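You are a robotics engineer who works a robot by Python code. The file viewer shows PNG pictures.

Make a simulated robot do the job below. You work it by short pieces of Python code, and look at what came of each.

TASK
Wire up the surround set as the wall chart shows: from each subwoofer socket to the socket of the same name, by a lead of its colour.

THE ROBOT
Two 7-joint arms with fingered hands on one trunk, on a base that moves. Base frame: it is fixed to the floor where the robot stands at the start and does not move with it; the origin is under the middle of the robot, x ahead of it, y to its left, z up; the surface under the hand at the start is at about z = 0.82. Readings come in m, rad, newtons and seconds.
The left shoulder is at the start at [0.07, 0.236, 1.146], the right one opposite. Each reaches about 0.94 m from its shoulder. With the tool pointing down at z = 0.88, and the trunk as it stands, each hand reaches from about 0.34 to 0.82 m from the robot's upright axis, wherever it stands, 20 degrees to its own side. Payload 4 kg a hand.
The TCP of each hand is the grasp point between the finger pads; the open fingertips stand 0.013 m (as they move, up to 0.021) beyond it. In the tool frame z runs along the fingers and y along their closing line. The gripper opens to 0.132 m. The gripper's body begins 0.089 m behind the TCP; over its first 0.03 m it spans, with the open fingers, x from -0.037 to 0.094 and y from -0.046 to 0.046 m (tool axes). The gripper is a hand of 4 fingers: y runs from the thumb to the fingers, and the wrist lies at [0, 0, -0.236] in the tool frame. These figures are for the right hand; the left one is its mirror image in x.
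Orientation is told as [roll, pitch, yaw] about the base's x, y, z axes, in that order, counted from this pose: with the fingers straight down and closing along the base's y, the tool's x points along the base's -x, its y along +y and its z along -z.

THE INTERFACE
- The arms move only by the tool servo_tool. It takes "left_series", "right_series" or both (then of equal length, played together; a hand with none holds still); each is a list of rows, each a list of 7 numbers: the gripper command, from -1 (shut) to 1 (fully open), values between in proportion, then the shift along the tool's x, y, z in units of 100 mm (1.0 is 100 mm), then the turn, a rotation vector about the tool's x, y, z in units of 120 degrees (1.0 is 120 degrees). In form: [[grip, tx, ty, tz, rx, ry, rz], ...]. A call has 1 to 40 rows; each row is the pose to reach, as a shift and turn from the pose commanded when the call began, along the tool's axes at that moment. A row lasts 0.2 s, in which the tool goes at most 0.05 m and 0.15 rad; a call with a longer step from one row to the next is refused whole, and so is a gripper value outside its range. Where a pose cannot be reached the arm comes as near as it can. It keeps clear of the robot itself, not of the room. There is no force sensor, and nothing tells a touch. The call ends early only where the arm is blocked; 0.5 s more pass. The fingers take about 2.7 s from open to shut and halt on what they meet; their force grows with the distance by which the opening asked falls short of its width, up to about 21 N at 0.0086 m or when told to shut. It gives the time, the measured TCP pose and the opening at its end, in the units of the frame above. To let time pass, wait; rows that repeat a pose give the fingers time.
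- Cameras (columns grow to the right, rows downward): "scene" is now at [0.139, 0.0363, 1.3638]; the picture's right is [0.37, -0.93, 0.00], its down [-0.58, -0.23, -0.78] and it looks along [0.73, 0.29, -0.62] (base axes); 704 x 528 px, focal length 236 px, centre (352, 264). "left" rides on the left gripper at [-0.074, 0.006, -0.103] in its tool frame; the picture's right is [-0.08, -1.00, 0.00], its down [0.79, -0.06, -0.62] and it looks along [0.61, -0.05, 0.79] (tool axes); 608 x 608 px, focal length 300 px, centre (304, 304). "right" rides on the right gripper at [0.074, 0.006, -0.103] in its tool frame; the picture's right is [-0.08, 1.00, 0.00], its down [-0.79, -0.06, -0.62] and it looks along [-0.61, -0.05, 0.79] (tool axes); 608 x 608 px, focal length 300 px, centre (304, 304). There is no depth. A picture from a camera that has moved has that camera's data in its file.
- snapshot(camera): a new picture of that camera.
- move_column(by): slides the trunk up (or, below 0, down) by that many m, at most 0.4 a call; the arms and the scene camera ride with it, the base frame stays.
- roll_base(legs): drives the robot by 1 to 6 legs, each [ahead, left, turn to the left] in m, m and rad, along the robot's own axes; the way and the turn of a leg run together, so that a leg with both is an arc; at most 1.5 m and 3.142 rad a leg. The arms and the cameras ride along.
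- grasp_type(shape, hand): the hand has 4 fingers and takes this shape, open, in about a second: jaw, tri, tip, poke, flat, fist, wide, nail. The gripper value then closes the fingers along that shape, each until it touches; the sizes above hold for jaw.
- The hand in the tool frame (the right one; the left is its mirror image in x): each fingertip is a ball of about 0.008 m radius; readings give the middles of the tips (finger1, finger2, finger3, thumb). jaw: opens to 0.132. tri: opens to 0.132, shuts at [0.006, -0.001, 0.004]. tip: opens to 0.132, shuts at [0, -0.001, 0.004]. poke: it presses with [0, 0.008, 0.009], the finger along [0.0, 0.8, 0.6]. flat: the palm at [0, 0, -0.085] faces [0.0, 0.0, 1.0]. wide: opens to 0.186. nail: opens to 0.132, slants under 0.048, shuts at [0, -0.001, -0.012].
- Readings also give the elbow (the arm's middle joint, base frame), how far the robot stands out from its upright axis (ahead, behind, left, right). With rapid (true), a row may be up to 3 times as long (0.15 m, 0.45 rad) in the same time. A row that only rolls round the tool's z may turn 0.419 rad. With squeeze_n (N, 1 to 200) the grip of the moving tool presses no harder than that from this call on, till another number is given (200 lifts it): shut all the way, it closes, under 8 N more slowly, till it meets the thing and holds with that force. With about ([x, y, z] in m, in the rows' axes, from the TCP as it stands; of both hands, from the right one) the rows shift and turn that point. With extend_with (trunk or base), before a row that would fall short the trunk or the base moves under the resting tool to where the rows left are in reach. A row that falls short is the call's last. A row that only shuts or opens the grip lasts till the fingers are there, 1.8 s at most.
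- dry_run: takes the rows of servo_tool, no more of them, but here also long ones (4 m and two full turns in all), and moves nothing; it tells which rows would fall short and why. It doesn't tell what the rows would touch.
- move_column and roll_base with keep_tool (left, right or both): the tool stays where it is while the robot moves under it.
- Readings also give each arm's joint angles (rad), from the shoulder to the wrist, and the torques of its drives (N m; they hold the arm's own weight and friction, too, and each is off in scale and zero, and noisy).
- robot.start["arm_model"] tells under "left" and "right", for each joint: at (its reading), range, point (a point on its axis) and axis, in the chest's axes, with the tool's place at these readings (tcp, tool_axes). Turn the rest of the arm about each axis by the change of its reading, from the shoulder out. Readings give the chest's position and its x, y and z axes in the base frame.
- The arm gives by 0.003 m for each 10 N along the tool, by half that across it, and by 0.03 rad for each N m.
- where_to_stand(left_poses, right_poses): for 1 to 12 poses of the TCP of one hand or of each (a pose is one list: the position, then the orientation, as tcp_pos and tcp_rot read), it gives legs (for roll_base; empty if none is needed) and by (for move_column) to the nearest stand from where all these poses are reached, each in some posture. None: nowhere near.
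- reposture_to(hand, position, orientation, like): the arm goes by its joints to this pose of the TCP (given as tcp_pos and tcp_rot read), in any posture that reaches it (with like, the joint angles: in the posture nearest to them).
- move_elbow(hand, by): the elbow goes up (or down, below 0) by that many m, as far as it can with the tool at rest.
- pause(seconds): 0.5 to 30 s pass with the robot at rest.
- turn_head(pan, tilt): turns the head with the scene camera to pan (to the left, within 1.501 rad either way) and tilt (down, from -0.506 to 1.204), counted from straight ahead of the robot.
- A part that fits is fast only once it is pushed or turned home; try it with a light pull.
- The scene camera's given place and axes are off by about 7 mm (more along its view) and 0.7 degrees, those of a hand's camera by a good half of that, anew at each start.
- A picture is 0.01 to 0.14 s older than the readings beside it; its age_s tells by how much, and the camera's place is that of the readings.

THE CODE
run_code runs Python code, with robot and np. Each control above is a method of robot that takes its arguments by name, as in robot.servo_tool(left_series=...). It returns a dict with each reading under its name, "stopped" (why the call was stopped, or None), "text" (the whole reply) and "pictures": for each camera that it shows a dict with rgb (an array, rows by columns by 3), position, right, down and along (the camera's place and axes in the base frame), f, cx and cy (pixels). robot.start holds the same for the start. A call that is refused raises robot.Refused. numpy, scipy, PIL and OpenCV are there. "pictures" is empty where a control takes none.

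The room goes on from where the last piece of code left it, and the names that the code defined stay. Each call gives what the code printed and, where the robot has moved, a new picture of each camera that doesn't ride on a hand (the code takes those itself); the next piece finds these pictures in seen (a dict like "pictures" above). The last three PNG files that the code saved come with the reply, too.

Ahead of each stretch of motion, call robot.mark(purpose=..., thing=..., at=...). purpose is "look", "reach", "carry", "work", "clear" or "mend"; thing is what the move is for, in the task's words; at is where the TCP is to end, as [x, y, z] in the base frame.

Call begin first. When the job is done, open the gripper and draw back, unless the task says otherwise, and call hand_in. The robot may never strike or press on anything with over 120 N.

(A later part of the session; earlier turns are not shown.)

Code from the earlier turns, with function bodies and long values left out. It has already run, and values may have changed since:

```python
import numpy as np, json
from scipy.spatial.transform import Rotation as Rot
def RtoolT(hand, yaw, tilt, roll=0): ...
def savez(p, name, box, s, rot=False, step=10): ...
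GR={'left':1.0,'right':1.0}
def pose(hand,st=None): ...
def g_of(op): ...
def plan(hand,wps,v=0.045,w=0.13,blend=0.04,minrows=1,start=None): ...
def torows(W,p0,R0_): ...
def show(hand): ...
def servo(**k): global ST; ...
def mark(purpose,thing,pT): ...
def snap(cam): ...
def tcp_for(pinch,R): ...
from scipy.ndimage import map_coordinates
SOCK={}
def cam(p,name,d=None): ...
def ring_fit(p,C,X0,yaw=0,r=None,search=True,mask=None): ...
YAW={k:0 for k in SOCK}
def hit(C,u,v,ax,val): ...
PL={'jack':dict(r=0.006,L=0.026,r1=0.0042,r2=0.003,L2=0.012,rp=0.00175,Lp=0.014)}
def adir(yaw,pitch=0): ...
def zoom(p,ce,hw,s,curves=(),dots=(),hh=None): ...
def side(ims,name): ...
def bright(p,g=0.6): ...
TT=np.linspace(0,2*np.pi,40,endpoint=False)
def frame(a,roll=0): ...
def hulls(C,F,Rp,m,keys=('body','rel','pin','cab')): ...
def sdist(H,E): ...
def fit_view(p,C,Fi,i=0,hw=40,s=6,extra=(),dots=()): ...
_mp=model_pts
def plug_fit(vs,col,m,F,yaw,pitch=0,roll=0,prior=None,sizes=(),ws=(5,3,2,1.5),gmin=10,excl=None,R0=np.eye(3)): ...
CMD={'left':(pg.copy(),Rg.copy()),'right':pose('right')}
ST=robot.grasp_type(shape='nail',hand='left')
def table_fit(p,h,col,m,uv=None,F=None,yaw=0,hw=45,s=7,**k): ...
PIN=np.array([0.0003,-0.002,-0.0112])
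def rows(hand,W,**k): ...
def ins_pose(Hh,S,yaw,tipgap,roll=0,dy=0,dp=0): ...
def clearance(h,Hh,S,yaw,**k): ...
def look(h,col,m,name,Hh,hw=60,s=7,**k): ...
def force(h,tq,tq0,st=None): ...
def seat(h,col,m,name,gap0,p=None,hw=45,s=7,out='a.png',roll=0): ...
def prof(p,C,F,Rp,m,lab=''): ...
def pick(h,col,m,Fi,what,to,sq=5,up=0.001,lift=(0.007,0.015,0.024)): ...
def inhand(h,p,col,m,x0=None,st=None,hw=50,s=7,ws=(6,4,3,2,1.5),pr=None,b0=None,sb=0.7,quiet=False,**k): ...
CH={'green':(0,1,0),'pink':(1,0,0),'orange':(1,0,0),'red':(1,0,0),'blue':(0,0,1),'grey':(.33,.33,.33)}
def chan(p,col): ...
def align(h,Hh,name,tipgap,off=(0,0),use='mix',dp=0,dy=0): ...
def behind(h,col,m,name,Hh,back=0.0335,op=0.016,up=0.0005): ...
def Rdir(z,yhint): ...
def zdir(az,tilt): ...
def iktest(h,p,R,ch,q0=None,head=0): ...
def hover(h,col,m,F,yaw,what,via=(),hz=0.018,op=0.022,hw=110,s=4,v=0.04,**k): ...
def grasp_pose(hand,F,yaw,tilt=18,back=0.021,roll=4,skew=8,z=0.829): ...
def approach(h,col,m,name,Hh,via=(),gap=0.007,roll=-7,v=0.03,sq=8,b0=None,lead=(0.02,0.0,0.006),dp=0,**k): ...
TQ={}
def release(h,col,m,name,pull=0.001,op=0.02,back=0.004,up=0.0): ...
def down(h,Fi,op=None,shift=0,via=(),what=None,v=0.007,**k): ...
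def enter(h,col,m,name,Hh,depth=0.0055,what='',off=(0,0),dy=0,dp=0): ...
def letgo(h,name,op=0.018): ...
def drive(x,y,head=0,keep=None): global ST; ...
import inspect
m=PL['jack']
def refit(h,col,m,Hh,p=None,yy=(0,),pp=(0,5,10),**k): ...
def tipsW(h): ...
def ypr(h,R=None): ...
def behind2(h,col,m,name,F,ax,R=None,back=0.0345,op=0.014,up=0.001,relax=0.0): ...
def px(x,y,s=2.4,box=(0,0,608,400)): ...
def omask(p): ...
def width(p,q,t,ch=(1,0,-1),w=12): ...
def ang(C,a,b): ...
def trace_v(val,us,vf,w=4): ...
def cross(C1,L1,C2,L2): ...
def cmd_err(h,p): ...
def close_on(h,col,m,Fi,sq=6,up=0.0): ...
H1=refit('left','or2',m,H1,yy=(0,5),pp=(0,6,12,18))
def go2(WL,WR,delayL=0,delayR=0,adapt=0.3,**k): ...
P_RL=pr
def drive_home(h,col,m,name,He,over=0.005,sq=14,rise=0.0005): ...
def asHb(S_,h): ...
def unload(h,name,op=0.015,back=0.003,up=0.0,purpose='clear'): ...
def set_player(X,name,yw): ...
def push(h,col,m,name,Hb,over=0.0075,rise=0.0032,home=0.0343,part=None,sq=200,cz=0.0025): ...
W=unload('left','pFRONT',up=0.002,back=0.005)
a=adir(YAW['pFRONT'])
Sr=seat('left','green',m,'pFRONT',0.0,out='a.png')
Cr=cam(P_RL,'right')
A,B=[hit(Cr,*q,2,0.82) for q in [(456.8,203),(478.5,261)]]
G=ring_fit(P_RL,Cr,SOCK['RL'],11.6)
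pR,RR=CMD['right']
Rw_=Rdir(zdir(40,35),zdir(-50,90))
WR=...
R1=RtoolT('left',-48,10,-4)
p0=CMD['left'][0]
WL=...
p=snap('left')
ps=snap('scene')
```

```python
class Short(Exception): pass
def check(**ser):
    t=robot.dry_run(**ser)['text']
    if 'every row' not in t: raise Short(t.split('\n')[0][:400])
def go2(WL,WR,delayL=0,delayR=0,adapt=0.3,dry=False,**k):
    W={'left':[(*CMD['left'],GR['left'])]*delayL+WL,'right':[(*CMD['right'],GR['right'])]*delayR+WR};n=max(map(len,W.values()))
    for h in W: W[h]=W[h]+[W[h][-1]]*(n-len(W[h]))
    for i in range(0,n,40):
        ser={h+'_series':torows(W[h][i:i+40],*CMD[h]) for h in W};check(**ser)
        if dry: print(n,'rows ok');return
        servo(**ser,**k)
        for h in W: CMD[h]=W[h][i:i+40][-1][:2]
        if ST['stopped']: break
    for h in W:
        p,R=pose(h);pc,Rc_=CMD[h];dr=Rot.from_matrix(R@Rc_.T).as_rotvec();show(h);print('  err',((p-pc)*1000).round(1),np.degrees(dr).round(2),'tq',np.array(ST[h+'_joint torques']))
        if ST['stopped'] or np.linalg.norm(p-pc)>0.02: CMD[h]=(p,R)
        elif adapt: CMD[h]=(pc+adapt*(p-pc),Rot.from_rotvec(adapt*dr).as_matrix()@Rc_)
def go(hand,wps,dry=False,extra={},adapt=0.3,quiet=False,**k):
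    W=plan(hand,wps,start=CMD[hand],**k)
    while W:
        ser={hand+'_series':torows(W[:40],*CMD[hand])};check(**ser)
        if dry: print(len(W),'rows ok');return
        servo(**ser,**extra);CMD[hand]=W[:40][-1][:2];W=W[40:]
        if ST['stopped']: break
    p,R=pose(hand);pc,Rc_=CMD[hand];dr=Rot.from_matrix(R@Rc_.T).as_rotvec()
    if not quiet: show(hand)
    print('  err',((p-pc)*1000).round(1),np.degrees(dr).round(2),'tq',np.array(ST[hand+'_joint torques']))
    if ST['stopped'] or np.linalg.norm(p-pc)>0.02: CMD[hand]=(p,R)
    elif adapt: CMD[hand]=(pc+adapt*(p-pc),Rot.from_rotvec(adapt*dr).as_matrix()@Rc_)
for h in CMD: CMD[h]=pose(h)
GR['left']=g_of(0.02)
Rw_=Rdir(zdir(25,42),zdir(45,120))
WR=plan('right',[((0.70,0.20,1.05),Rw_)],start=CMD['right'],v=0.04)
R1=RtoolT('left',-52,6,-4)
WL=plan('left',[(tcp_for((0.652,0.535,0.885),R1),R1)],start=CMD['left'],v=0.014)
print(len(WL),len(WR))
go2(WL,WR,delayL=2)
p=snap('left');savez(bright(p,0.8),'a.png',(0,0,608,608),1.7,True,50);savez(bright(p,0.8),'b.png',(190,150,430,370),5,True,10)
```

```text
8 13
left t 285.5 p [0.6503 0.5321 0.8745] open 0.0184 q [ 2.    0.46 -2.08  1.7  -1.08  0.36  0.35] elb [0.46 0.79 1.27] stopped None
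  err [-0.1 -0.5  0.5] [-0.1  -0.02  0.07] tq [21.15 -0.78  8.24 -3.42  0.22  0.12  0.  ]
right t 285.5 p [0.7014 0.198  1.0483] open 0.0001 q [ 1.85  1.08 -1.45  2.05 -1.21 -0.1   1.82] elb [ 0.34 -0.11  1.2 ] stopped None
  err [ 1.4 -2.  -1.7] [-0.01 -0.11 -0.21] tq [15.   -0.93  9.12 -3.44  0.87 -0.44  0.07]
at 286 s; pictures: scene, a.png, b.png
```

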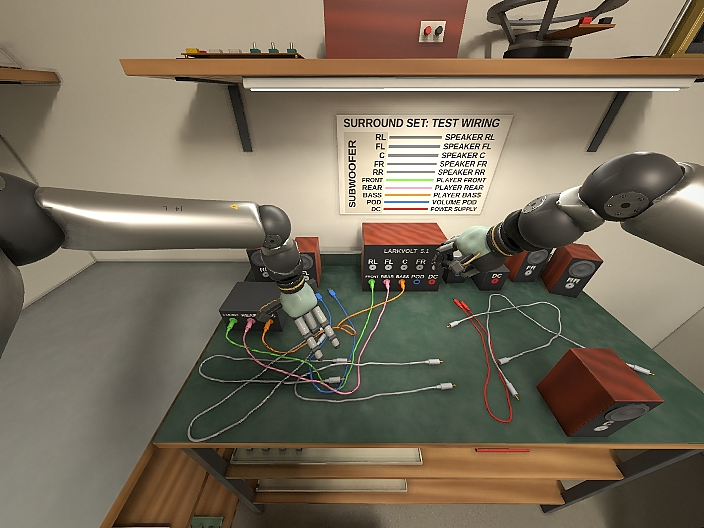

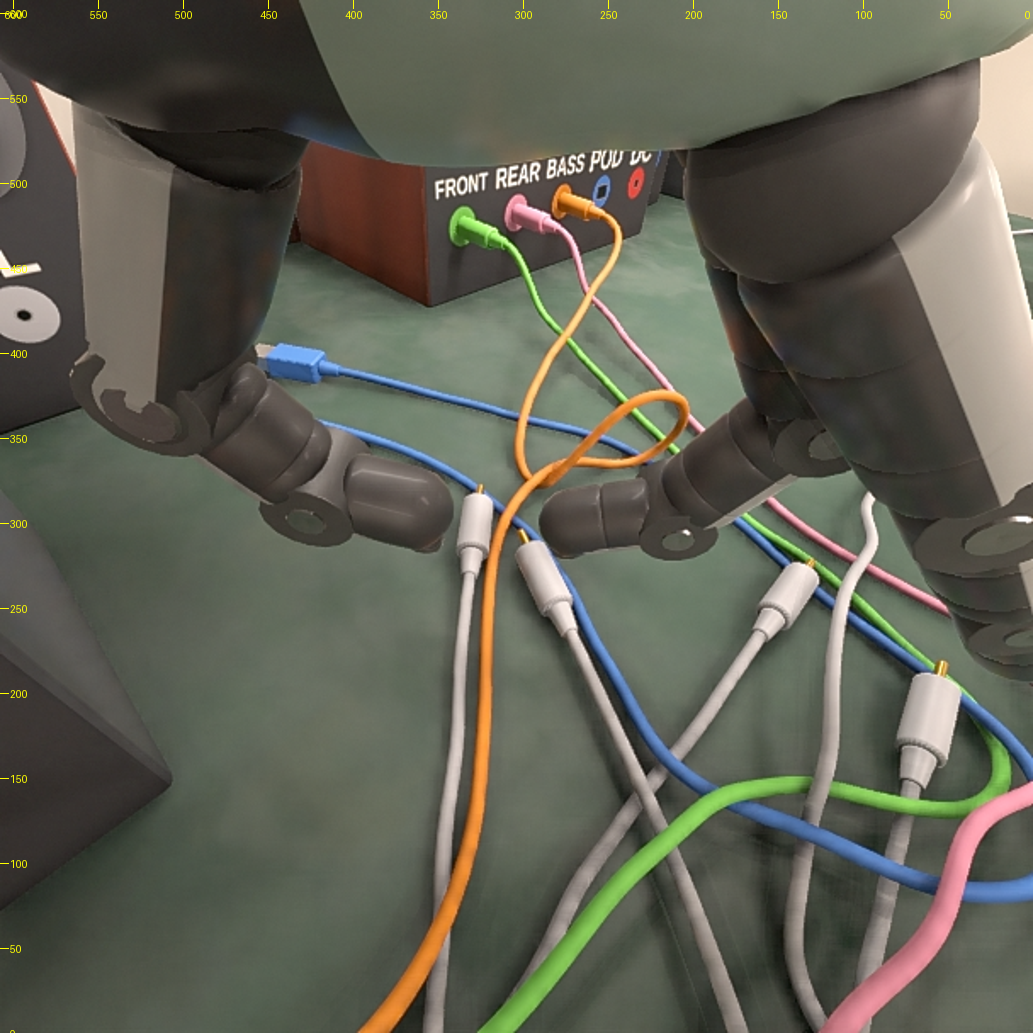

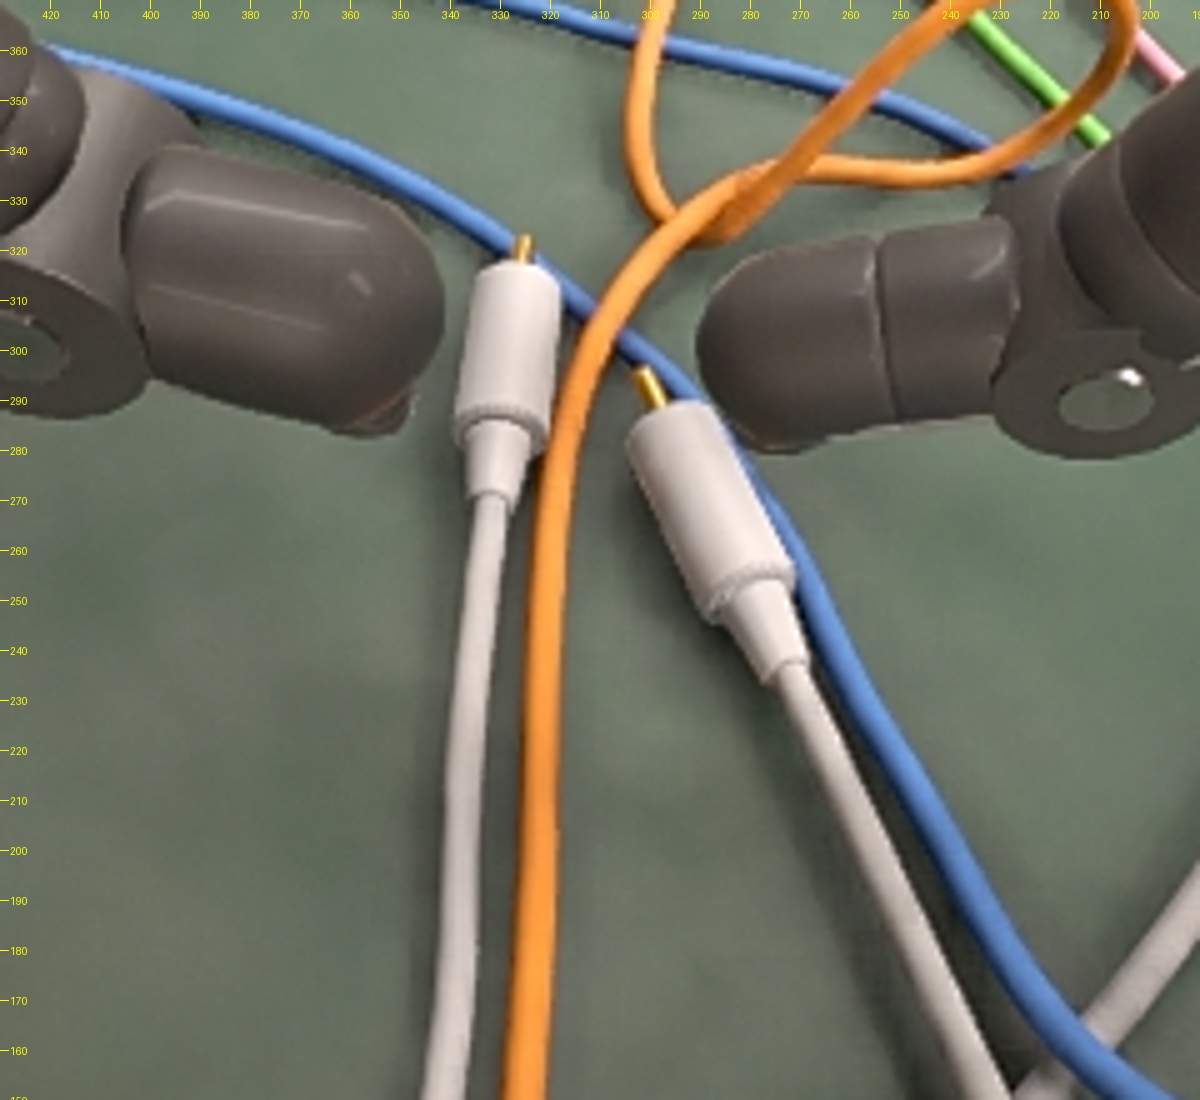

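```python
PL['grey']=dict(PL['jack']);PL['grey'].update(r1=0.004,r2=0.0028,L2=0.0098,rp=0.0015,Lp=0.011);mg=PL['grey']
P_G1=p;C=cam(p,'left')
def tfit(p,h,col,m,uv1,uv2,z=0.8263,sz=0.5,hw=45,s=6,**k):
    C=cam(p,h);A=hit(C,*uv1,2,z);B=hit(C,*uv2,2,z);yw=np.degrees(np.arctan2(*(A-B)[[1,0]]))
    Fi=plug_fit([(p,C)],col,m,A,yw,prior=lambda x:[(x[2]-z*1000)/sz,x[4]/4,x[5]/1],ws=(5,4,3,2,1.5),**k);print(col,Fi['x'].round(1),Fi['n'],Fi['N']);Fi['im']=fit_view(p,C,Fi,0,hw,s);Fi['pic']=p;return Fi
def rel(Fi,X): d=frame(adir(Fi['x'][3])).T@(np.array(X)-Fi['F'])*1000;return 'b %.0f left %.0f'%(-d[0],d[1])
Fb=tfit(p,'left','grey',mg,(296,283),(280,249));Fa=tfit(p,'left','grey',mg,(326,311),(330,282))
F2a=tfit(p,'left','grey',mg,(135,270),(153,249));F2b=tfit(p,'left','grey',mg,(57,203),(64,166))
side([Fb['im'],Fa['im'],F2a['im']],'a.png')
for z in (0.823,0.832):
    print('orange',z,[rel(Fb,hit(C,*q,2,z)) for q in [(310,302),(316,285),(319,265),(321,245),(322,220)]])
print('G1a',[rel(Fb,hit(C,*q,2,0.824)) for q in [(332,270),(335,245),(337,220)]])
print('blue',[rel(Fb,hit(C,*q,2,0.8222)) for q in [(295,294),(280,274),(268,251),(257,230)]])
Cs=cam(ps,'scene');I=np.asarray(ps['rgb']).astype(float)
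Ls=trace_v(I[...,0]-I[...,2],range(316,337),lambda u:np.interp(u,[316,325,336],[334,330,327]),w=3)
cross(C,[(303,314),(310,302),(316,285),(319,265)],Cs,Ls)
```

```text
grey [665.8 494.6 826.4 -27.7  -0.2   0. ] 117 131
grey [696.6 490.7 826.3 -49.7  -0.2   0. ] 102 103
grey [586.4 429.8 826.4 -91.1   0.3   0. ] 106 109
grey [537.6 443.1 826.6 -86.4   2.6  -0. ] 115 147
orange 0.823 ['b -20 left 2', 'b -7 left 11', 'b 8 left 17', 'b 21 left 23', 'b 35 left 28']
orange 0.832 ['b -12 left 5', 'b 0 left 14', 'b 14 left 20', 'b 26 left 25', 'b 40 left 30']
G1a ['b 2 left 24', 'b 19 left 31', 'b 33 left 36']
blue ['b -11 left -6', 'b 7 left -9', 'b 26 left -9', 'b 40 left -9']
[303 314] [0.6866 0.478  0.8268] -0.0
[310 302] [0.6823 0.4897 0.8266] -0.0
[316 285] [0.675  0.5031 0.8265] 0.01
[319 265] [0.6656 0.5154 0.8263] -0.01
at 286 s; pictures: a.png
```

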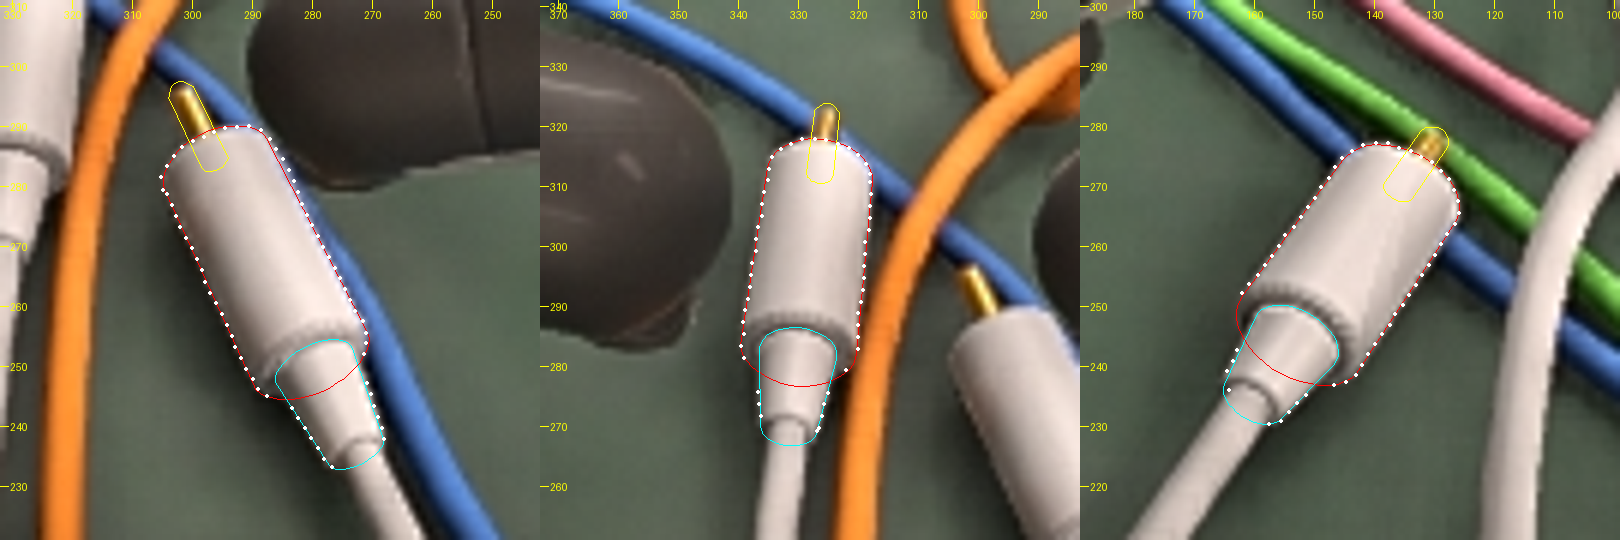

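```python
gk=dict(tilt=17,back=0.0215,roll=2,skew=8,z=0.8322)
pg,Rg=grasp_pose('left',Fb['F'],Fb['x'][3],**gk);mark('reach','grey plug',pg)
go('left',[(pg+[-0.002,0.003,0.024],Rg,g_of(0.018))],v=0.012,w=0.1)
p=snap('left');Fb=table_fit(p,'left','grey',mg,F=Fb['F'],yaw=Fb['x'][3]);Fb['pic']=p
down('left',Fb,shift=-0.0008,**gk)
p=snap('left');side([Fb['im'],zoom(bright(p,0.8),(315,295),70,5)],'a.png')
```

```text
left t 287.3 p [0.6463 0.5024 0.8458] open 0.0182 q [ 1.9   0.54 -2.02  1.9  -0.98  0.    0.74] elb [0.46 0.81 1.23] stopped None
  err [ 0.5 -1.5  0.3] [ 0.09 -0.31 -0.08] tq [19.91 -0.4   8.97 -1.84  0.6  -0.1   0.04]
grey [666.7 494.7 826.2 -27.6  -0.    0. ] 136 142
  err [-0.9 -0.4  1.9] [ 0.15 -0.21 -0.32] tq [19.37 -0.73  8.72 -1.39  0.5   0.03 -0.04]
  tips z [0.8317 0.8342 0.8439 0.8352]
at 289 s; pictures: scene, a.png
```

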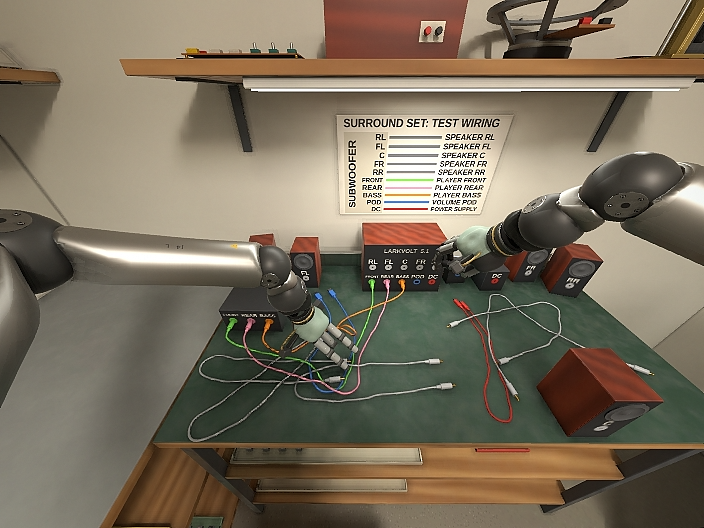

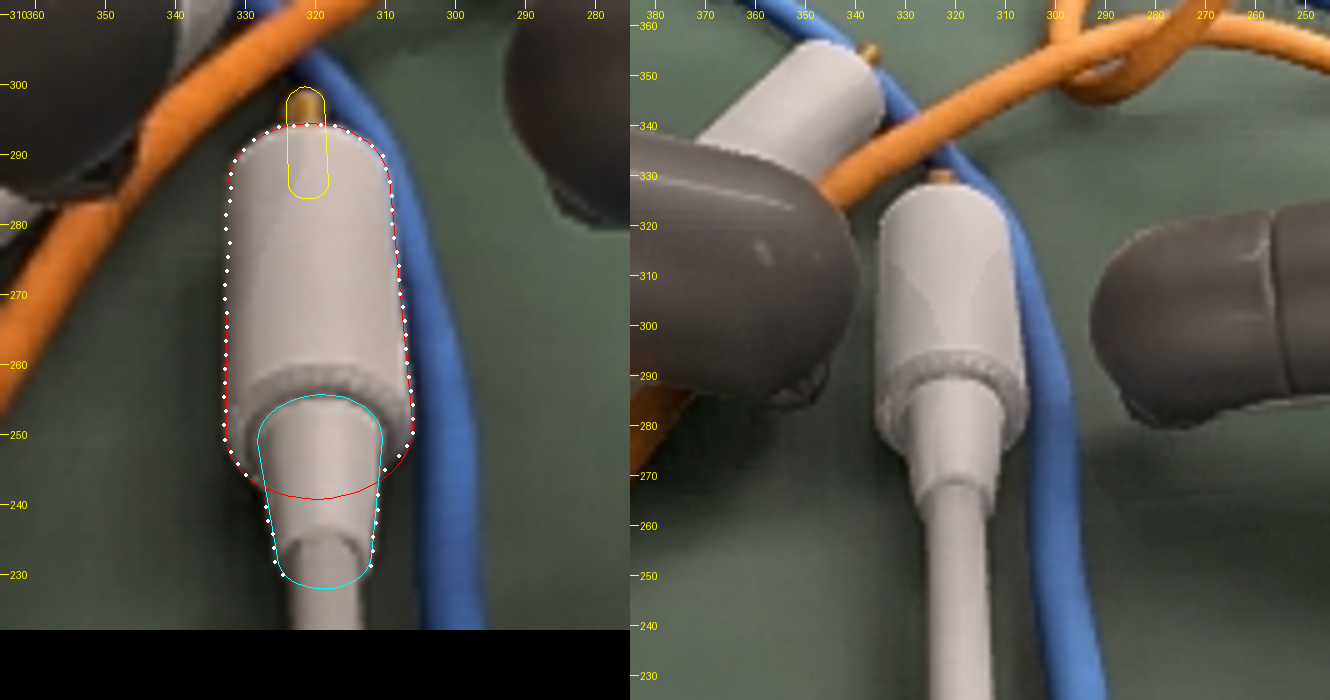

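```python
p0,R0=CMD['left'];pinw=p0+R0@PIN;Rg=RtoolT('left',Fb['x'][3]-8,16,-4.5);q=pinw+[0.0005,0,-0.0015]-Rg@PIN
rows('left',[((p0+q)/2,Rot.from_rotvec(Rot.from_matrix(Rg@R0.T).as_rotvec()/2).as_matrix()@R0,GR['left']),(q,Rg,GR['left'])]);print(tipsW('left'))
H0=close_on('left','grey',mg,Fb,sq=6);print(tipsW('left'))
```

```text
t 292.2 err [-0.7  0.1  0.9] [ 0.17 -0.3  -0.07] open 0.0179 [-0.0003  0.0172 -0.0111  0.0002 -0.0181 -0.0135] tq [20.11 -0.98  8.44 -1.55  0.53 -0.1   0.06]
[[0.5691 0.4313 0.834 ]
 [0.6368 0.4879 0.8325]
 [0.6062 0.4071 0.8454]
 [0.6573 0.5168 0.8324]]
t 293.7 err [-0.6 -0.6  1. ] [-0.1  -0.11 -0.11] open 0.0051 [-0.0006  0.0091 -0.0113  0.001  -0.0142 -0.0125] tq [19.17 -0.92  8.06 -2.31  0.3  -0.35  0.  ]
inhand [ 19.2   3.   -0.2   1.5 -15.8   0. ] b 21.7 tips off [0.1 6.5] 76 80 sd [0.67 0.09 0.64 0.18 0.87]
[[0.5729 0.4341 0.829 ]
 [0.6414 0.494  0.8322]
 [0.6141 0.4125 0.8371]
 [0.656  0.5123 0.8319]]
at 294 s; pictures: scene, a.png
```

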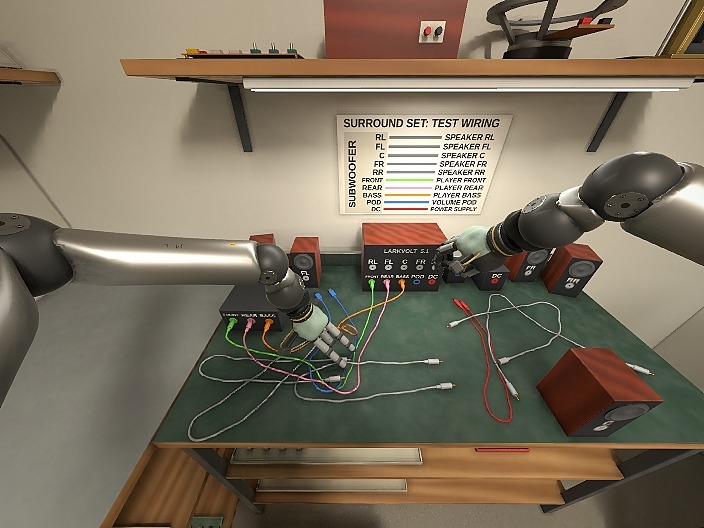

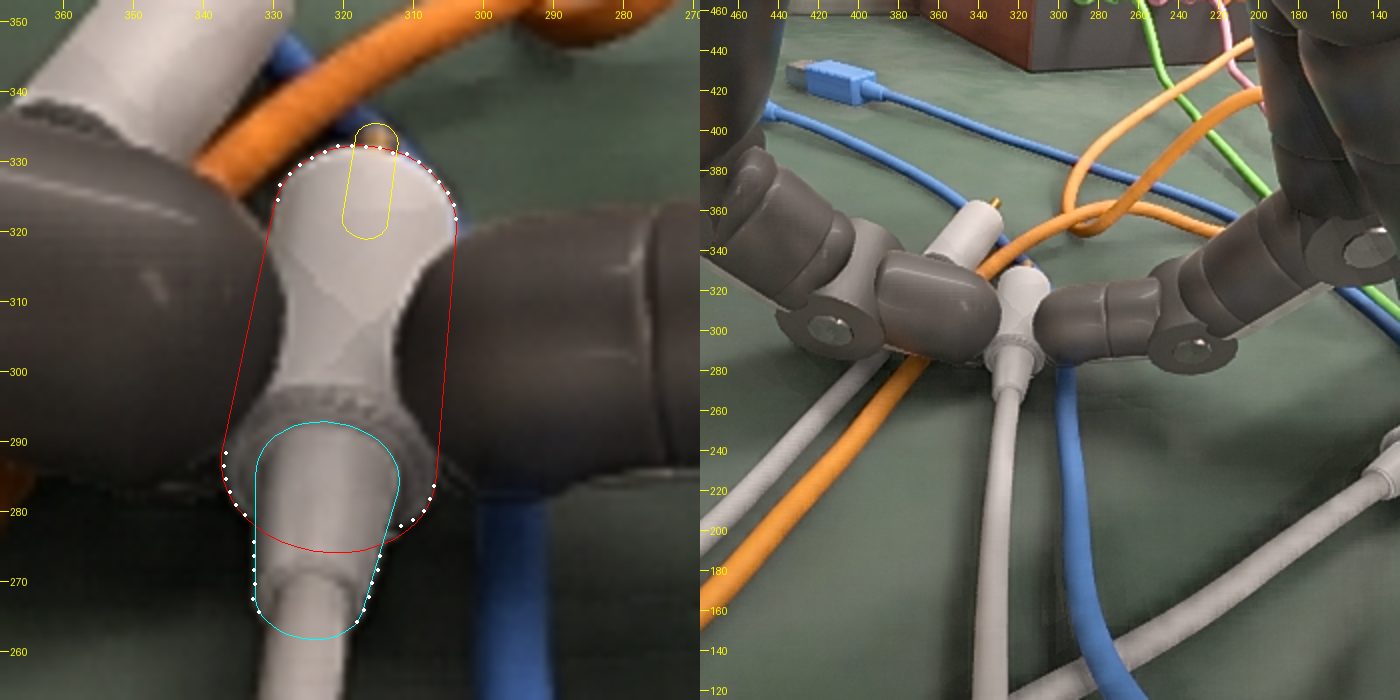

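```python
p0,R0=CMD['left'];mark('carry','grey plug to subwoofer RL',(0.82,0.353,0.915))
rows('left',[(p0+[0,0,z],R0,-1) for z in (0.004,0.010,0.018,0.027,0.036)])
H1=refit('left','grey',mg,H0,yy=(0,4),pp=(0,6,12,18))
```

```text
t 295.4 err [-0.6  0.4 -0.2] [-0.01 -0.18 -0.07] open 0.0049 [-0.0006  0.0091 -0.0113  0.001  -0.0142 -0.0125] tq [20.52 -0.66  9.45 -2.39  0.55  0.02 -0.01]
inhand [ 18.7   2.6   0.4   0.7 -14.1   0. ] b 20.9 tips off [0.2 6.6] 57 62 sd [0.99 0.13 0.91 0.26 1.6 ]
at 296 s; pictures: scene, a.png
```

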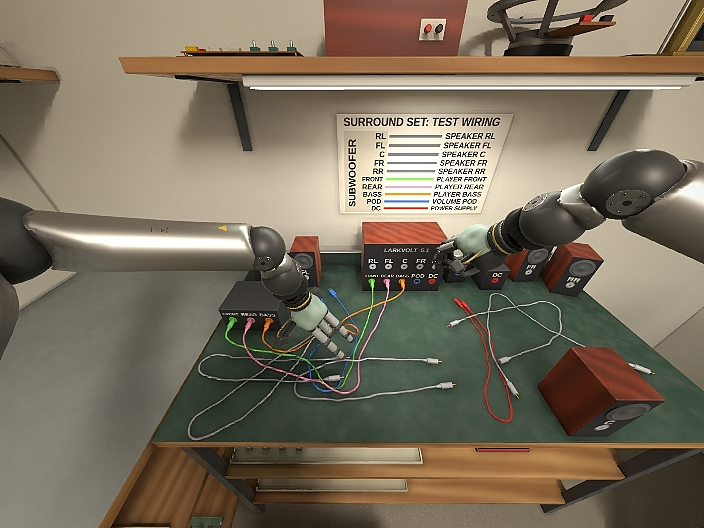

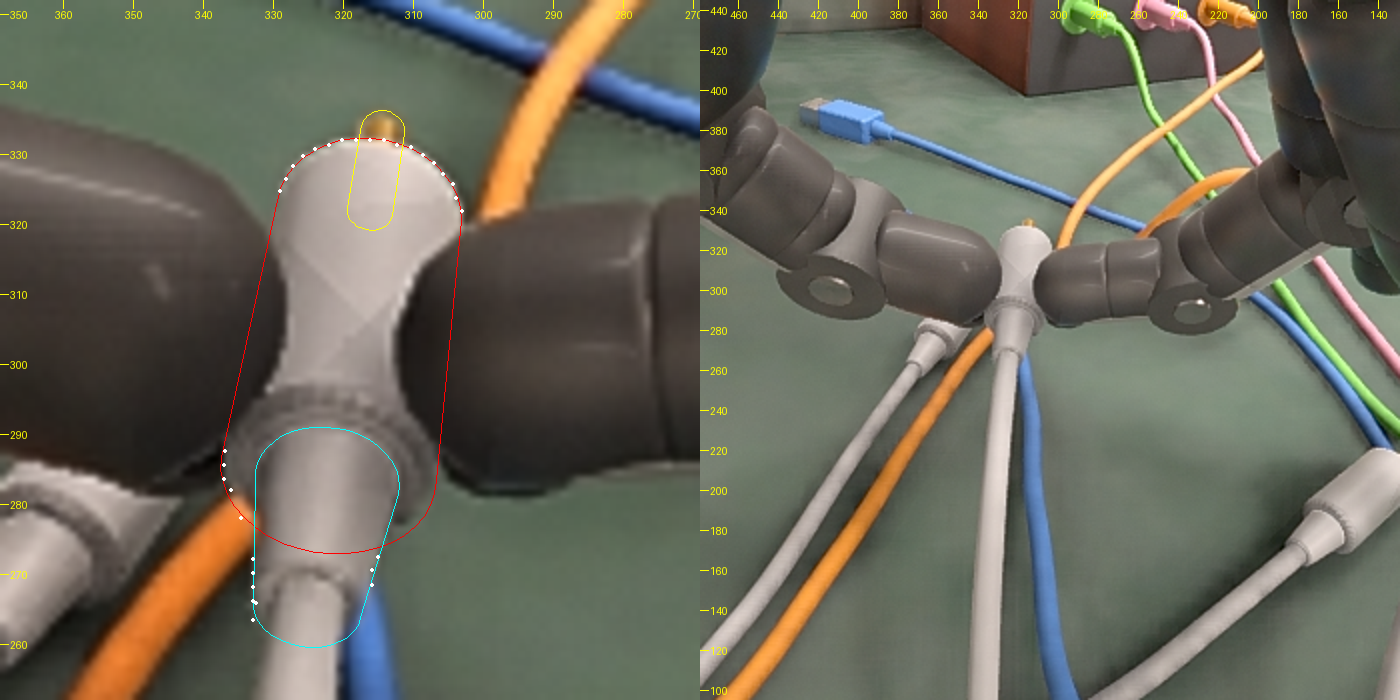

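```python
CH['grey']=(0.8,-0.6,0.8)
H1=refit('left','grey',mg,H1,p=H1['pic'],pp=(0,))
R1=RtoolT('left',-38,14,-4)
go('left',[(tcp_for((0.70,0.47,0.878),R1),R1),(tcp_for((0.775,0.39,0.898),R1),R1)],v=0.02,w=0.1,extra=dict(squeeze_n=7))
H2=refit('left','grey',mg,H1,yy=(0,-5),pp=(0,6,12,18))
ps=snap('scene');savez(ps,'b.png',(180,280,420,450),5,False,20)
```

```text
inhand [ 18.3   2.6   0.8   0.9 -15.8   0. ] b 20.5 tips off [0.3 5.8] 57 61 sd [1.08 0.14 1.   0.24 1.61]
left t 300.1 p [0.7746 0.3853 0.8891] open 0.0047 q [ 1.88  0.02 -2.06  1.05 -1.01  0.46  0.51] elb [0.5  0.64 1.24] stopped None
  err [-0.6 -1.1  1.9] [-0.12 -0.07 -0.02] tq [24.21  1.99  7.1  -4.13  0.67 -0.09  0.04]
inhand [ 17.1   2.4   1.7   1.9 -21.3   0. ] b 19.5 tips off [0.7 3.4] 53 61 sd [0.96 0.13 0.93 0.21 1.09]
at 302 s; pictures: scene, a.png, b.png
```

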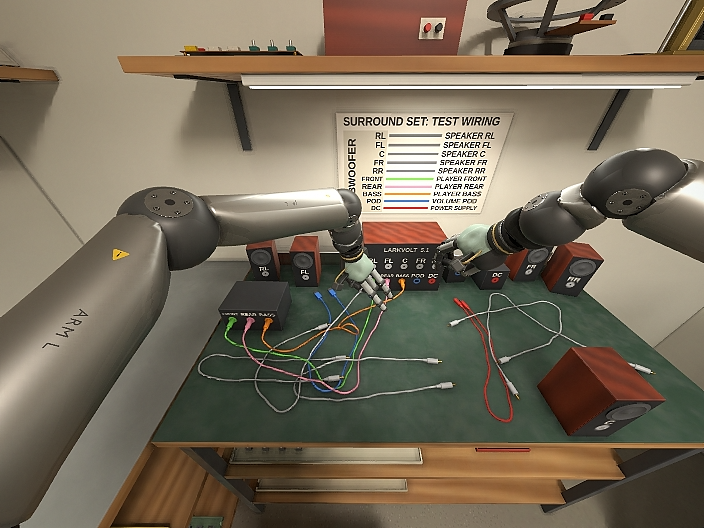

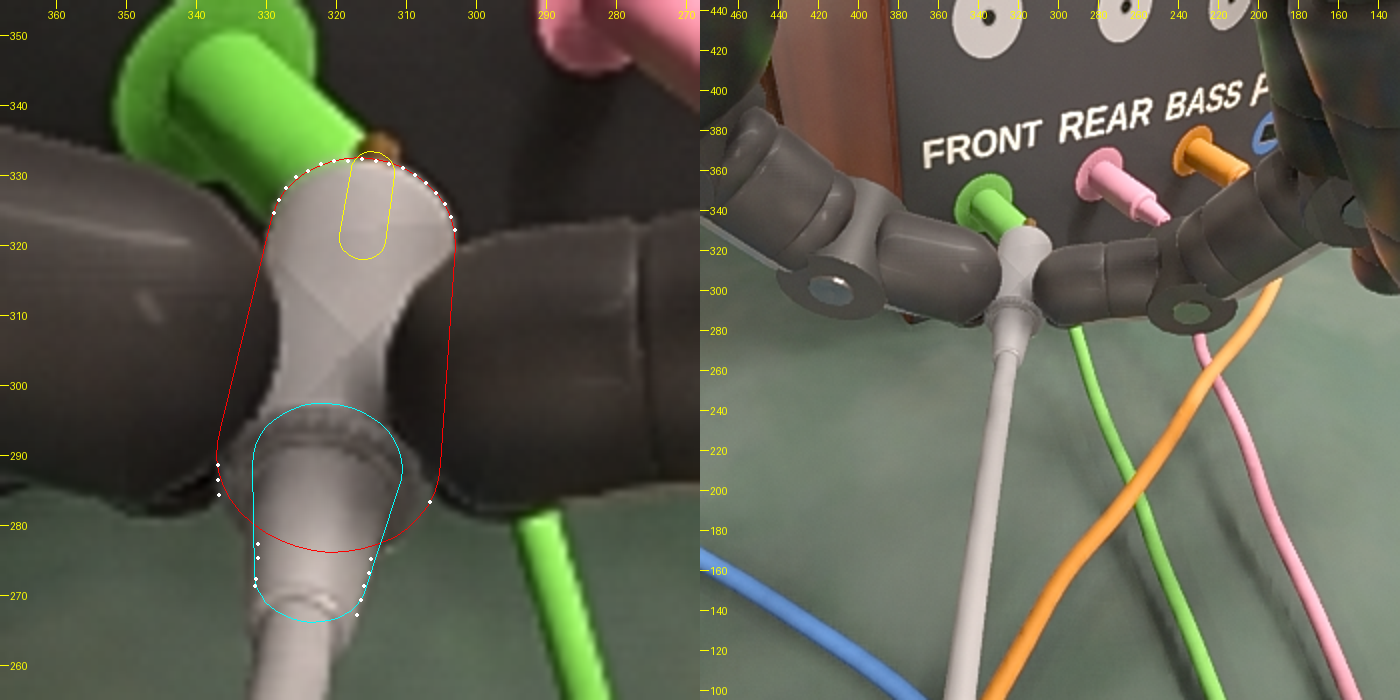

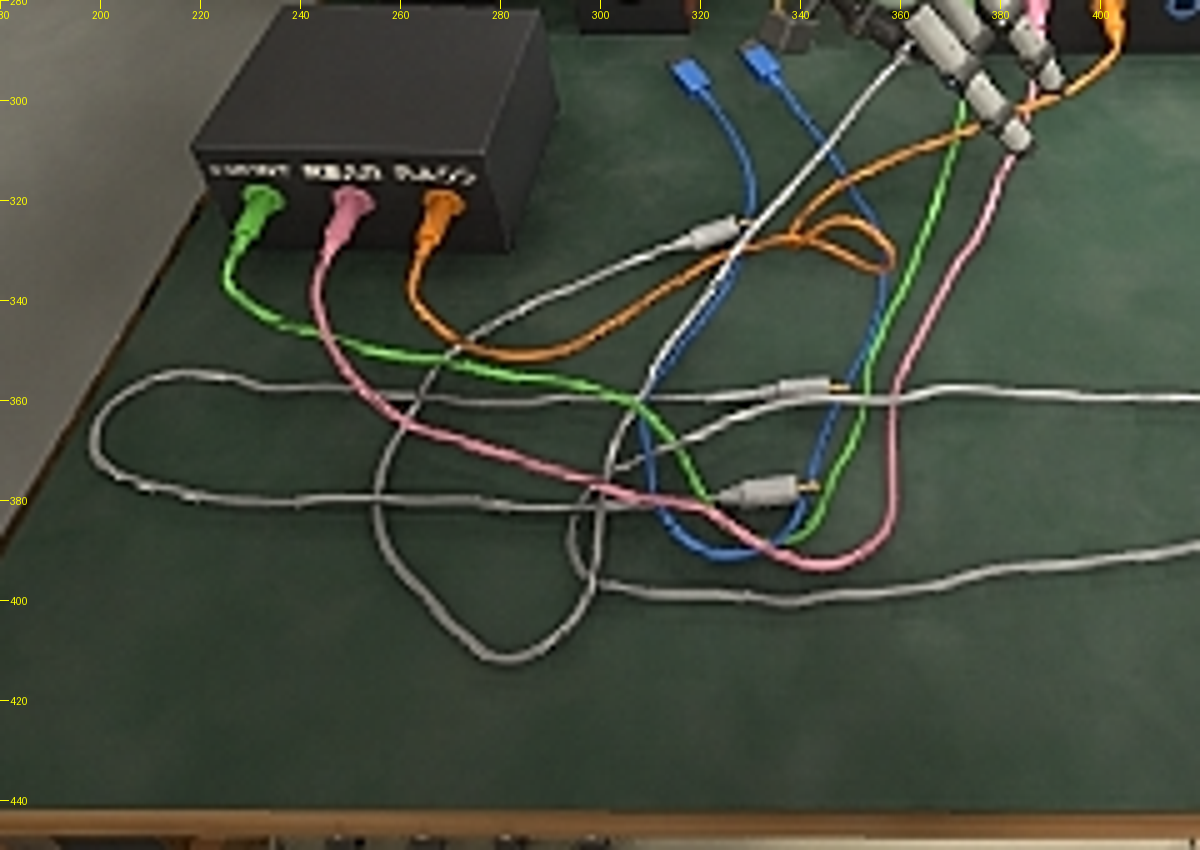

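```python
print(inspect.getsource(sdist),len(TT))
def model_pts(m):
    d=_mp(m);K=np.c_[np.zeros(40),np.cos(TT),np.sin(TT)];ex=np.array([1.,0,0])
    d['cab']=np.r_[K*0.002-ex*(m['L']+m['L2']),K*0.0024-ex*(m['L']+m['L2']+0.01)]
    d['grv']=K*m.get('rg',m['r1']+0.0003)-ex*m['L'];return d
def samples(V):
    Vc=np.r_[V,V[:1]];S=np.r_[0,np.cumsum(np.linalg.norm(np.diff(Vc,axis=0),axis=1))];s=np.arange(0,S[-1],1.0)
    Pp=np.c_[np.interp(s,S,Vc[:,0]),np.interp(s,S,Vc[:,1])];t=np.roll(Pp,-1,0)-np.roll(Pp,1,0);n=np.c_[t[:,1],-t[:,0]];return Pp,n/np.linalg.norm(n,axis=1)[:,None]
def edges2(I,H,w,gmin,excl,col,m):
    out={};ax=H['pin'][0].mean(0)-H['rel'][0].mean(0);ax/=np.linalg.norm(ax);ss=np.arange(-w-.5,w+.51,0.25)
    def prof_(val,Pp,n): Q=Pp[:,None]+ss[None,:,None]*n[:,None];return map_coordinates(val,[Q[...,1]-.5,Q[...,0]-.5],order=1,mode='nearest')
    for k in ['body','rel']+(['pin'] if 'pinch' in m else [])+(['grv'] if 'rg' in m else []):
        Pp,n=samples(H[k][0])
        if k=='grv': keep=n@ax>0.72
        elif k=='pin': keep=sdist(H['body'],Pp)>1.3
        else: keep=(sdist(H['rel' if k=='body' else 'body'],Pp)>1.2)&(sdist(H['cab'],Pp)>0.5)
        if excl is not None: keep&=~excl(Pp)
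        Pp,n=Pp[keep],n[keep];E=[]
        if len(Pp):
            D=lambda ch:(lambda V:V[:,:-4]-V[:,4:])(prof_(I@np.array(ch,float),Pp,n))
            if k=='grv': V=prof_(I.mean(-1),Pp,n);V=np.pad(V,((0,0),(4,4)),'edge');G=1.5*((V[:,:-12]+V[:,12:])/2-V[:,6:-6])
            elif k=='pin': G=D(m['pinch'])
            elif col=='grey': G=np.maximum(np.abs(D((.33,.33,.33))),1.3*D((.5,-1,.5)))
            else: G=D(CH[col])
            kk=G.argmax(1);g=G.max(1)
            for i in range(len(Pp)):
                if g[i]<gmin or kk[i] in (0,G.shape[1]-1): continue
                a,b=max(0,kk[i]-4),min(G.shape[1],kk[i]+5);ww=np.clip(G[i,a:b]-0.4*g[i],0,None)+1e-9
                E.append(Pp[i]+n[i]*((ss[a+2:b+2]*ww).sum()/ww.sum()))
        out[k]=np.array(E).reshape(-1,2)
    return out
def plug_fit(vs,col,m,F,yaw,pitch=0,roll=0,prior=None,sizes=(),ws=(5,3,2,1.5),gmin=10,excl=None,R0=np.eye(3),nopin=False):
    if nopin: m={k:v for k,v in m.items() if k!='pinch'}
    x=np.r_[np.array(F)*1000,yaw,pitch,roll,[m[k]*1000 for k in sizes]];vals=[255*(np.asarray(p['rgb']).astype(float)/255)**0.8 for p,_ in vs];x0=x.copy()
    def un(x):
        mm=dict(m);mm.update({k:x[6+i]/1000 for i,k in enumerate(sizes)});return x[:3]/1000,R0@frame(adir(x[3],x[4]),x[5]),mm
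    pw=np.r_[[0.02]*3,[0.02]*3,[0.5]*len(sizes)];KS=('body','rel','pin','cab','grv')
    for w in ws:
        Es=[edges2(val,hulls(C,*un(x),keys=KS),w,gmin,excl,col,m) for val,(_,C) in zip(vals,vs)]
        def f(x,pr=True):
            res=[]
            for E,(_,C) in zip(Es,vs):
                H=hulls(C,*un(x),keys=[k for k in E if len(E[k])])
                for k in H: res+=list(sdist(H[k],E[k]))
            if pr:
                res+=list((x-x0)*pw)
                if 'w' not in m: res.append(x[5]-x0[5])
                if prior: res+=list(prior(x))
            return np.array(res)
        ne=len(f(x,False));fs=0.15*w if w<2.5 else 0.35*w
        for it in range(4):
            r0=f(x);J=np.array([(f(x+0.02*e)-r0)/0.02 for e in np.eye(len(x))]).T;wt=np.ones(len(r0));wt[:ne]=1/np.sqrt(1+(r0[:ne]/fs)**2)
            Jw=J*wt[:,None];x=x-np.linalg.solve(Jw.T@Jw+(1.0 if w>2.5 else 0.02)*np.eye(len(x)),Jw.T@(r0*wt))
    e=f(x,False);inl=np.abs(e)<0.5;sd=0.4*np.sqrt(np.diag(np.linalg.inv(Jw.T@Jw)))
    F,Rp,mm=un(x)
    return dict(F=F,R=Rp,m=mm,x=x,n=int(inl.sum()),N=len(e),rms=float(np.sqrt((e[inl]**2).mean())),sd=sd,Es=Es)
mg.update(pinch=(1,0,-1),rg=0.0043)
ims=[]
for pc_,Fx in [(Fb['pic'],Fb),(P_G1,Fb),(P_G1,Fa),(P_G1,F2a)]:
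    C=cam(pc_,'left');Fz=plug_fit([(pc_,C)],'grey',mg,Fx['F'],Fx['x'][3],prior=lambda x:[(x[2]-820-x[6])/0.3,x[4]/0.2],sizes=('r','L','r1','r2','L2','rp','Lp','rg'),ws=(2,1.5,1.5));print(Fz['x'].round(2),Fz['n'],Fz['N']);ims.append(fit_view(pc_,C,Fz,0,36,6))
side(ims,'a.png')
```

```text
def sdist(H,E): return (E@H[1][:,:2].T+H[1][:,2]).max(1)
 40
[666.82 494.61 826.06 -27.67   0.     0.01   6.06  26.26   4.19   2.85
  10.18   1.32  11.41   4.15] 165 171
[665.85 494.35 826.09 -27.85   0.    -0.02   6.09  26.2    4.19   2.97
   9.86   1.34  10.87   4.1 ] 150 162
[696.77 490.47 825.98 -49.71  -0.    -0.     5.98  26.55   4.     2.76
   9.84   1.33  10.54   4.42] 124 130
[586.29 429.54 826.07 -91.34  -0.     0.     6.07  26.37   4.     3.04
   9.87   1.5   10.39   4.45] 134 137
at 302 s; pictures: a.png
```

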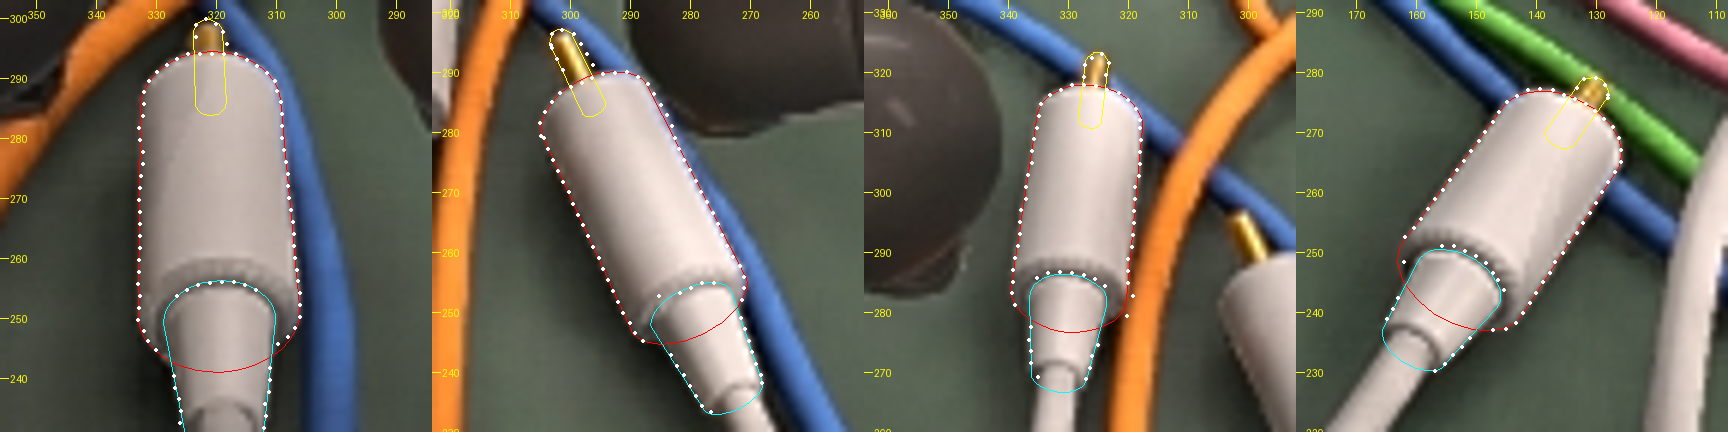

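```python
mg.update(r=0.00605,L=0.0263,r1=0.0041,r2=0.0029,L2=0.0099,rp=0.00135,Lp=0.011,rg=0.00425)
nop=lambda m:{k:v for k,v in m.items() if k!='pinch'}
for Hx in (H0,H1,H2): Hy=refit('left','grey',mg,H0,p=Hx['pic'],pp=(0,))
H2=Hy
def approach(h,col,m,name,Hh,via=(),gap=0.007,roll=-7,v=0.03,sq=8,b0=None,lead=(0.02,0.0,0.006),dp=0,dy=0,pp=(0,5,10),**k):
    p1,R1_=ins_pose(Hh,SOCK[name],YAW[name],gap,roll=roll,dp=dp,dy=dy);Sx=frame(adir(YAW[name]))
    wp=[(w[0],R1_ if w[1] is None else w[1]) for w in via]+[(p1+Sx@np.array([-lead[0],lead[1],lead[2]]),R1_),(p1,R1_)]
    go(h,wp,v=v,blend=0.045,extra=dict(squeeze_n=sq),**k);print('  ypr',ypr(h))
    return look(h,col,m,name,refit(h,col,m,Hh,pp=pp),b0=b0,sb=1.2,ws=(3,2,1.5))
def enter(h,col,m,name,Hh,depth=0.0055,what='',off=(0,0),dy=0,dp=0):
    a=adir(YAW[name]);gap=(Hh['X']-Hh['tip'])@a
    p1,R1_=align(h,Hh,name,min(gap-0.001,0.003),use='size',off=off,dy=dy,dp=dp);p2,_=align(h,Hh,name,-depth,use='size',off=off,dy=dy,dp=dp)
    mark('work',what,p2);tq=np.array(ST[h+'_joint torques']);TQ[h]=tq
    W=plan(h,[(p1,R1_)],start=CMD[h],v=0.006,w=0.04)+[(p1+(p2-p1)*t,R1_,-1) for t in (0.25,0.5,0.75,1)]
    rows(h,W);print('  force',force(h,ST[h+'_joint torques'],tq))
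    return look(h,col,nop(m),name,refit(h,col,nop(m),Hh,yy=(0,-0.7*dy) if dy else (0,),pp=(0,4)),ws=(3,2,1.5))
Hs=approach('left','grey',mg,'sRL',H2,roll=-2,v=0.016,sq=7,dy=-7,lead=(0.018,0.006,-0.002),w=0.1,pp=(0,5))
print(tipsW('left'))
```

```text
inhand [ 19.9   3.1  -1.    1.4 -15.2   0. ] b 22.5 tips off [-0.   7.3] 101 106 sd [0.33 0.07 0.33 0.12 0.27]
inhand [ 18.2   2.6   0.7   1.1 -17.5   0. ] b 20.5 tips off [0.3 5.2] 82 98 sd [0.38 0.07 0.38 0.14 0.29]
inhand [ 20.7   2.8  -1.6   0.2 -13.1   0. ] b 23.1 tips off [-0.2  8.5] 81 94 sd [0.51 0.09 0.51 0.13 0.36]
left t 306.4 p [0.8127 0.3532 0.9213] open 0.0046 q [ 1.84 -0.37 -2.3   0.48 -1.14  0.71  0.88] elb [0.47 0.51 1.21] stopped None
  err [ 0.5 -1.1 -0.7] [ 0.16 -0.09 -0.18] tq [24.29  3.13  2.63 -6.24  0.38 -0.2   0.03]
  ypr [-7.4 13.2 -1.8]
inhand [19.6  2.5  2.3 -0.3 -5.2  0. ] b 20.3 tips off [-0.   7.8] 102 130 sd [0.33 0.05 0.32 0.09 0.33]
inhand [19.5  2.5  2.4 -0.3 -5.3  0. ] b 20.2 tips off [-0.   7.7] 100 127 sd [0.33 0.05 0.33 0.1  0.34]
ring [0.8502 0.3541 0.9238] share 0.76 | tip->hole by size [ 9.1  1.  -4.6] by plane [ 9.9  1.  -5.1] plug yaw/pitch [-7.6  7.9]
[[0.7788 0.2676 0.9194]
 [0.8085 0.3449 0.9324]
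 [0.8254 0.27   0.9257]
 [0.8127 0.3679 0.9333]]
at 308 s; pictures: scene, a.png
```

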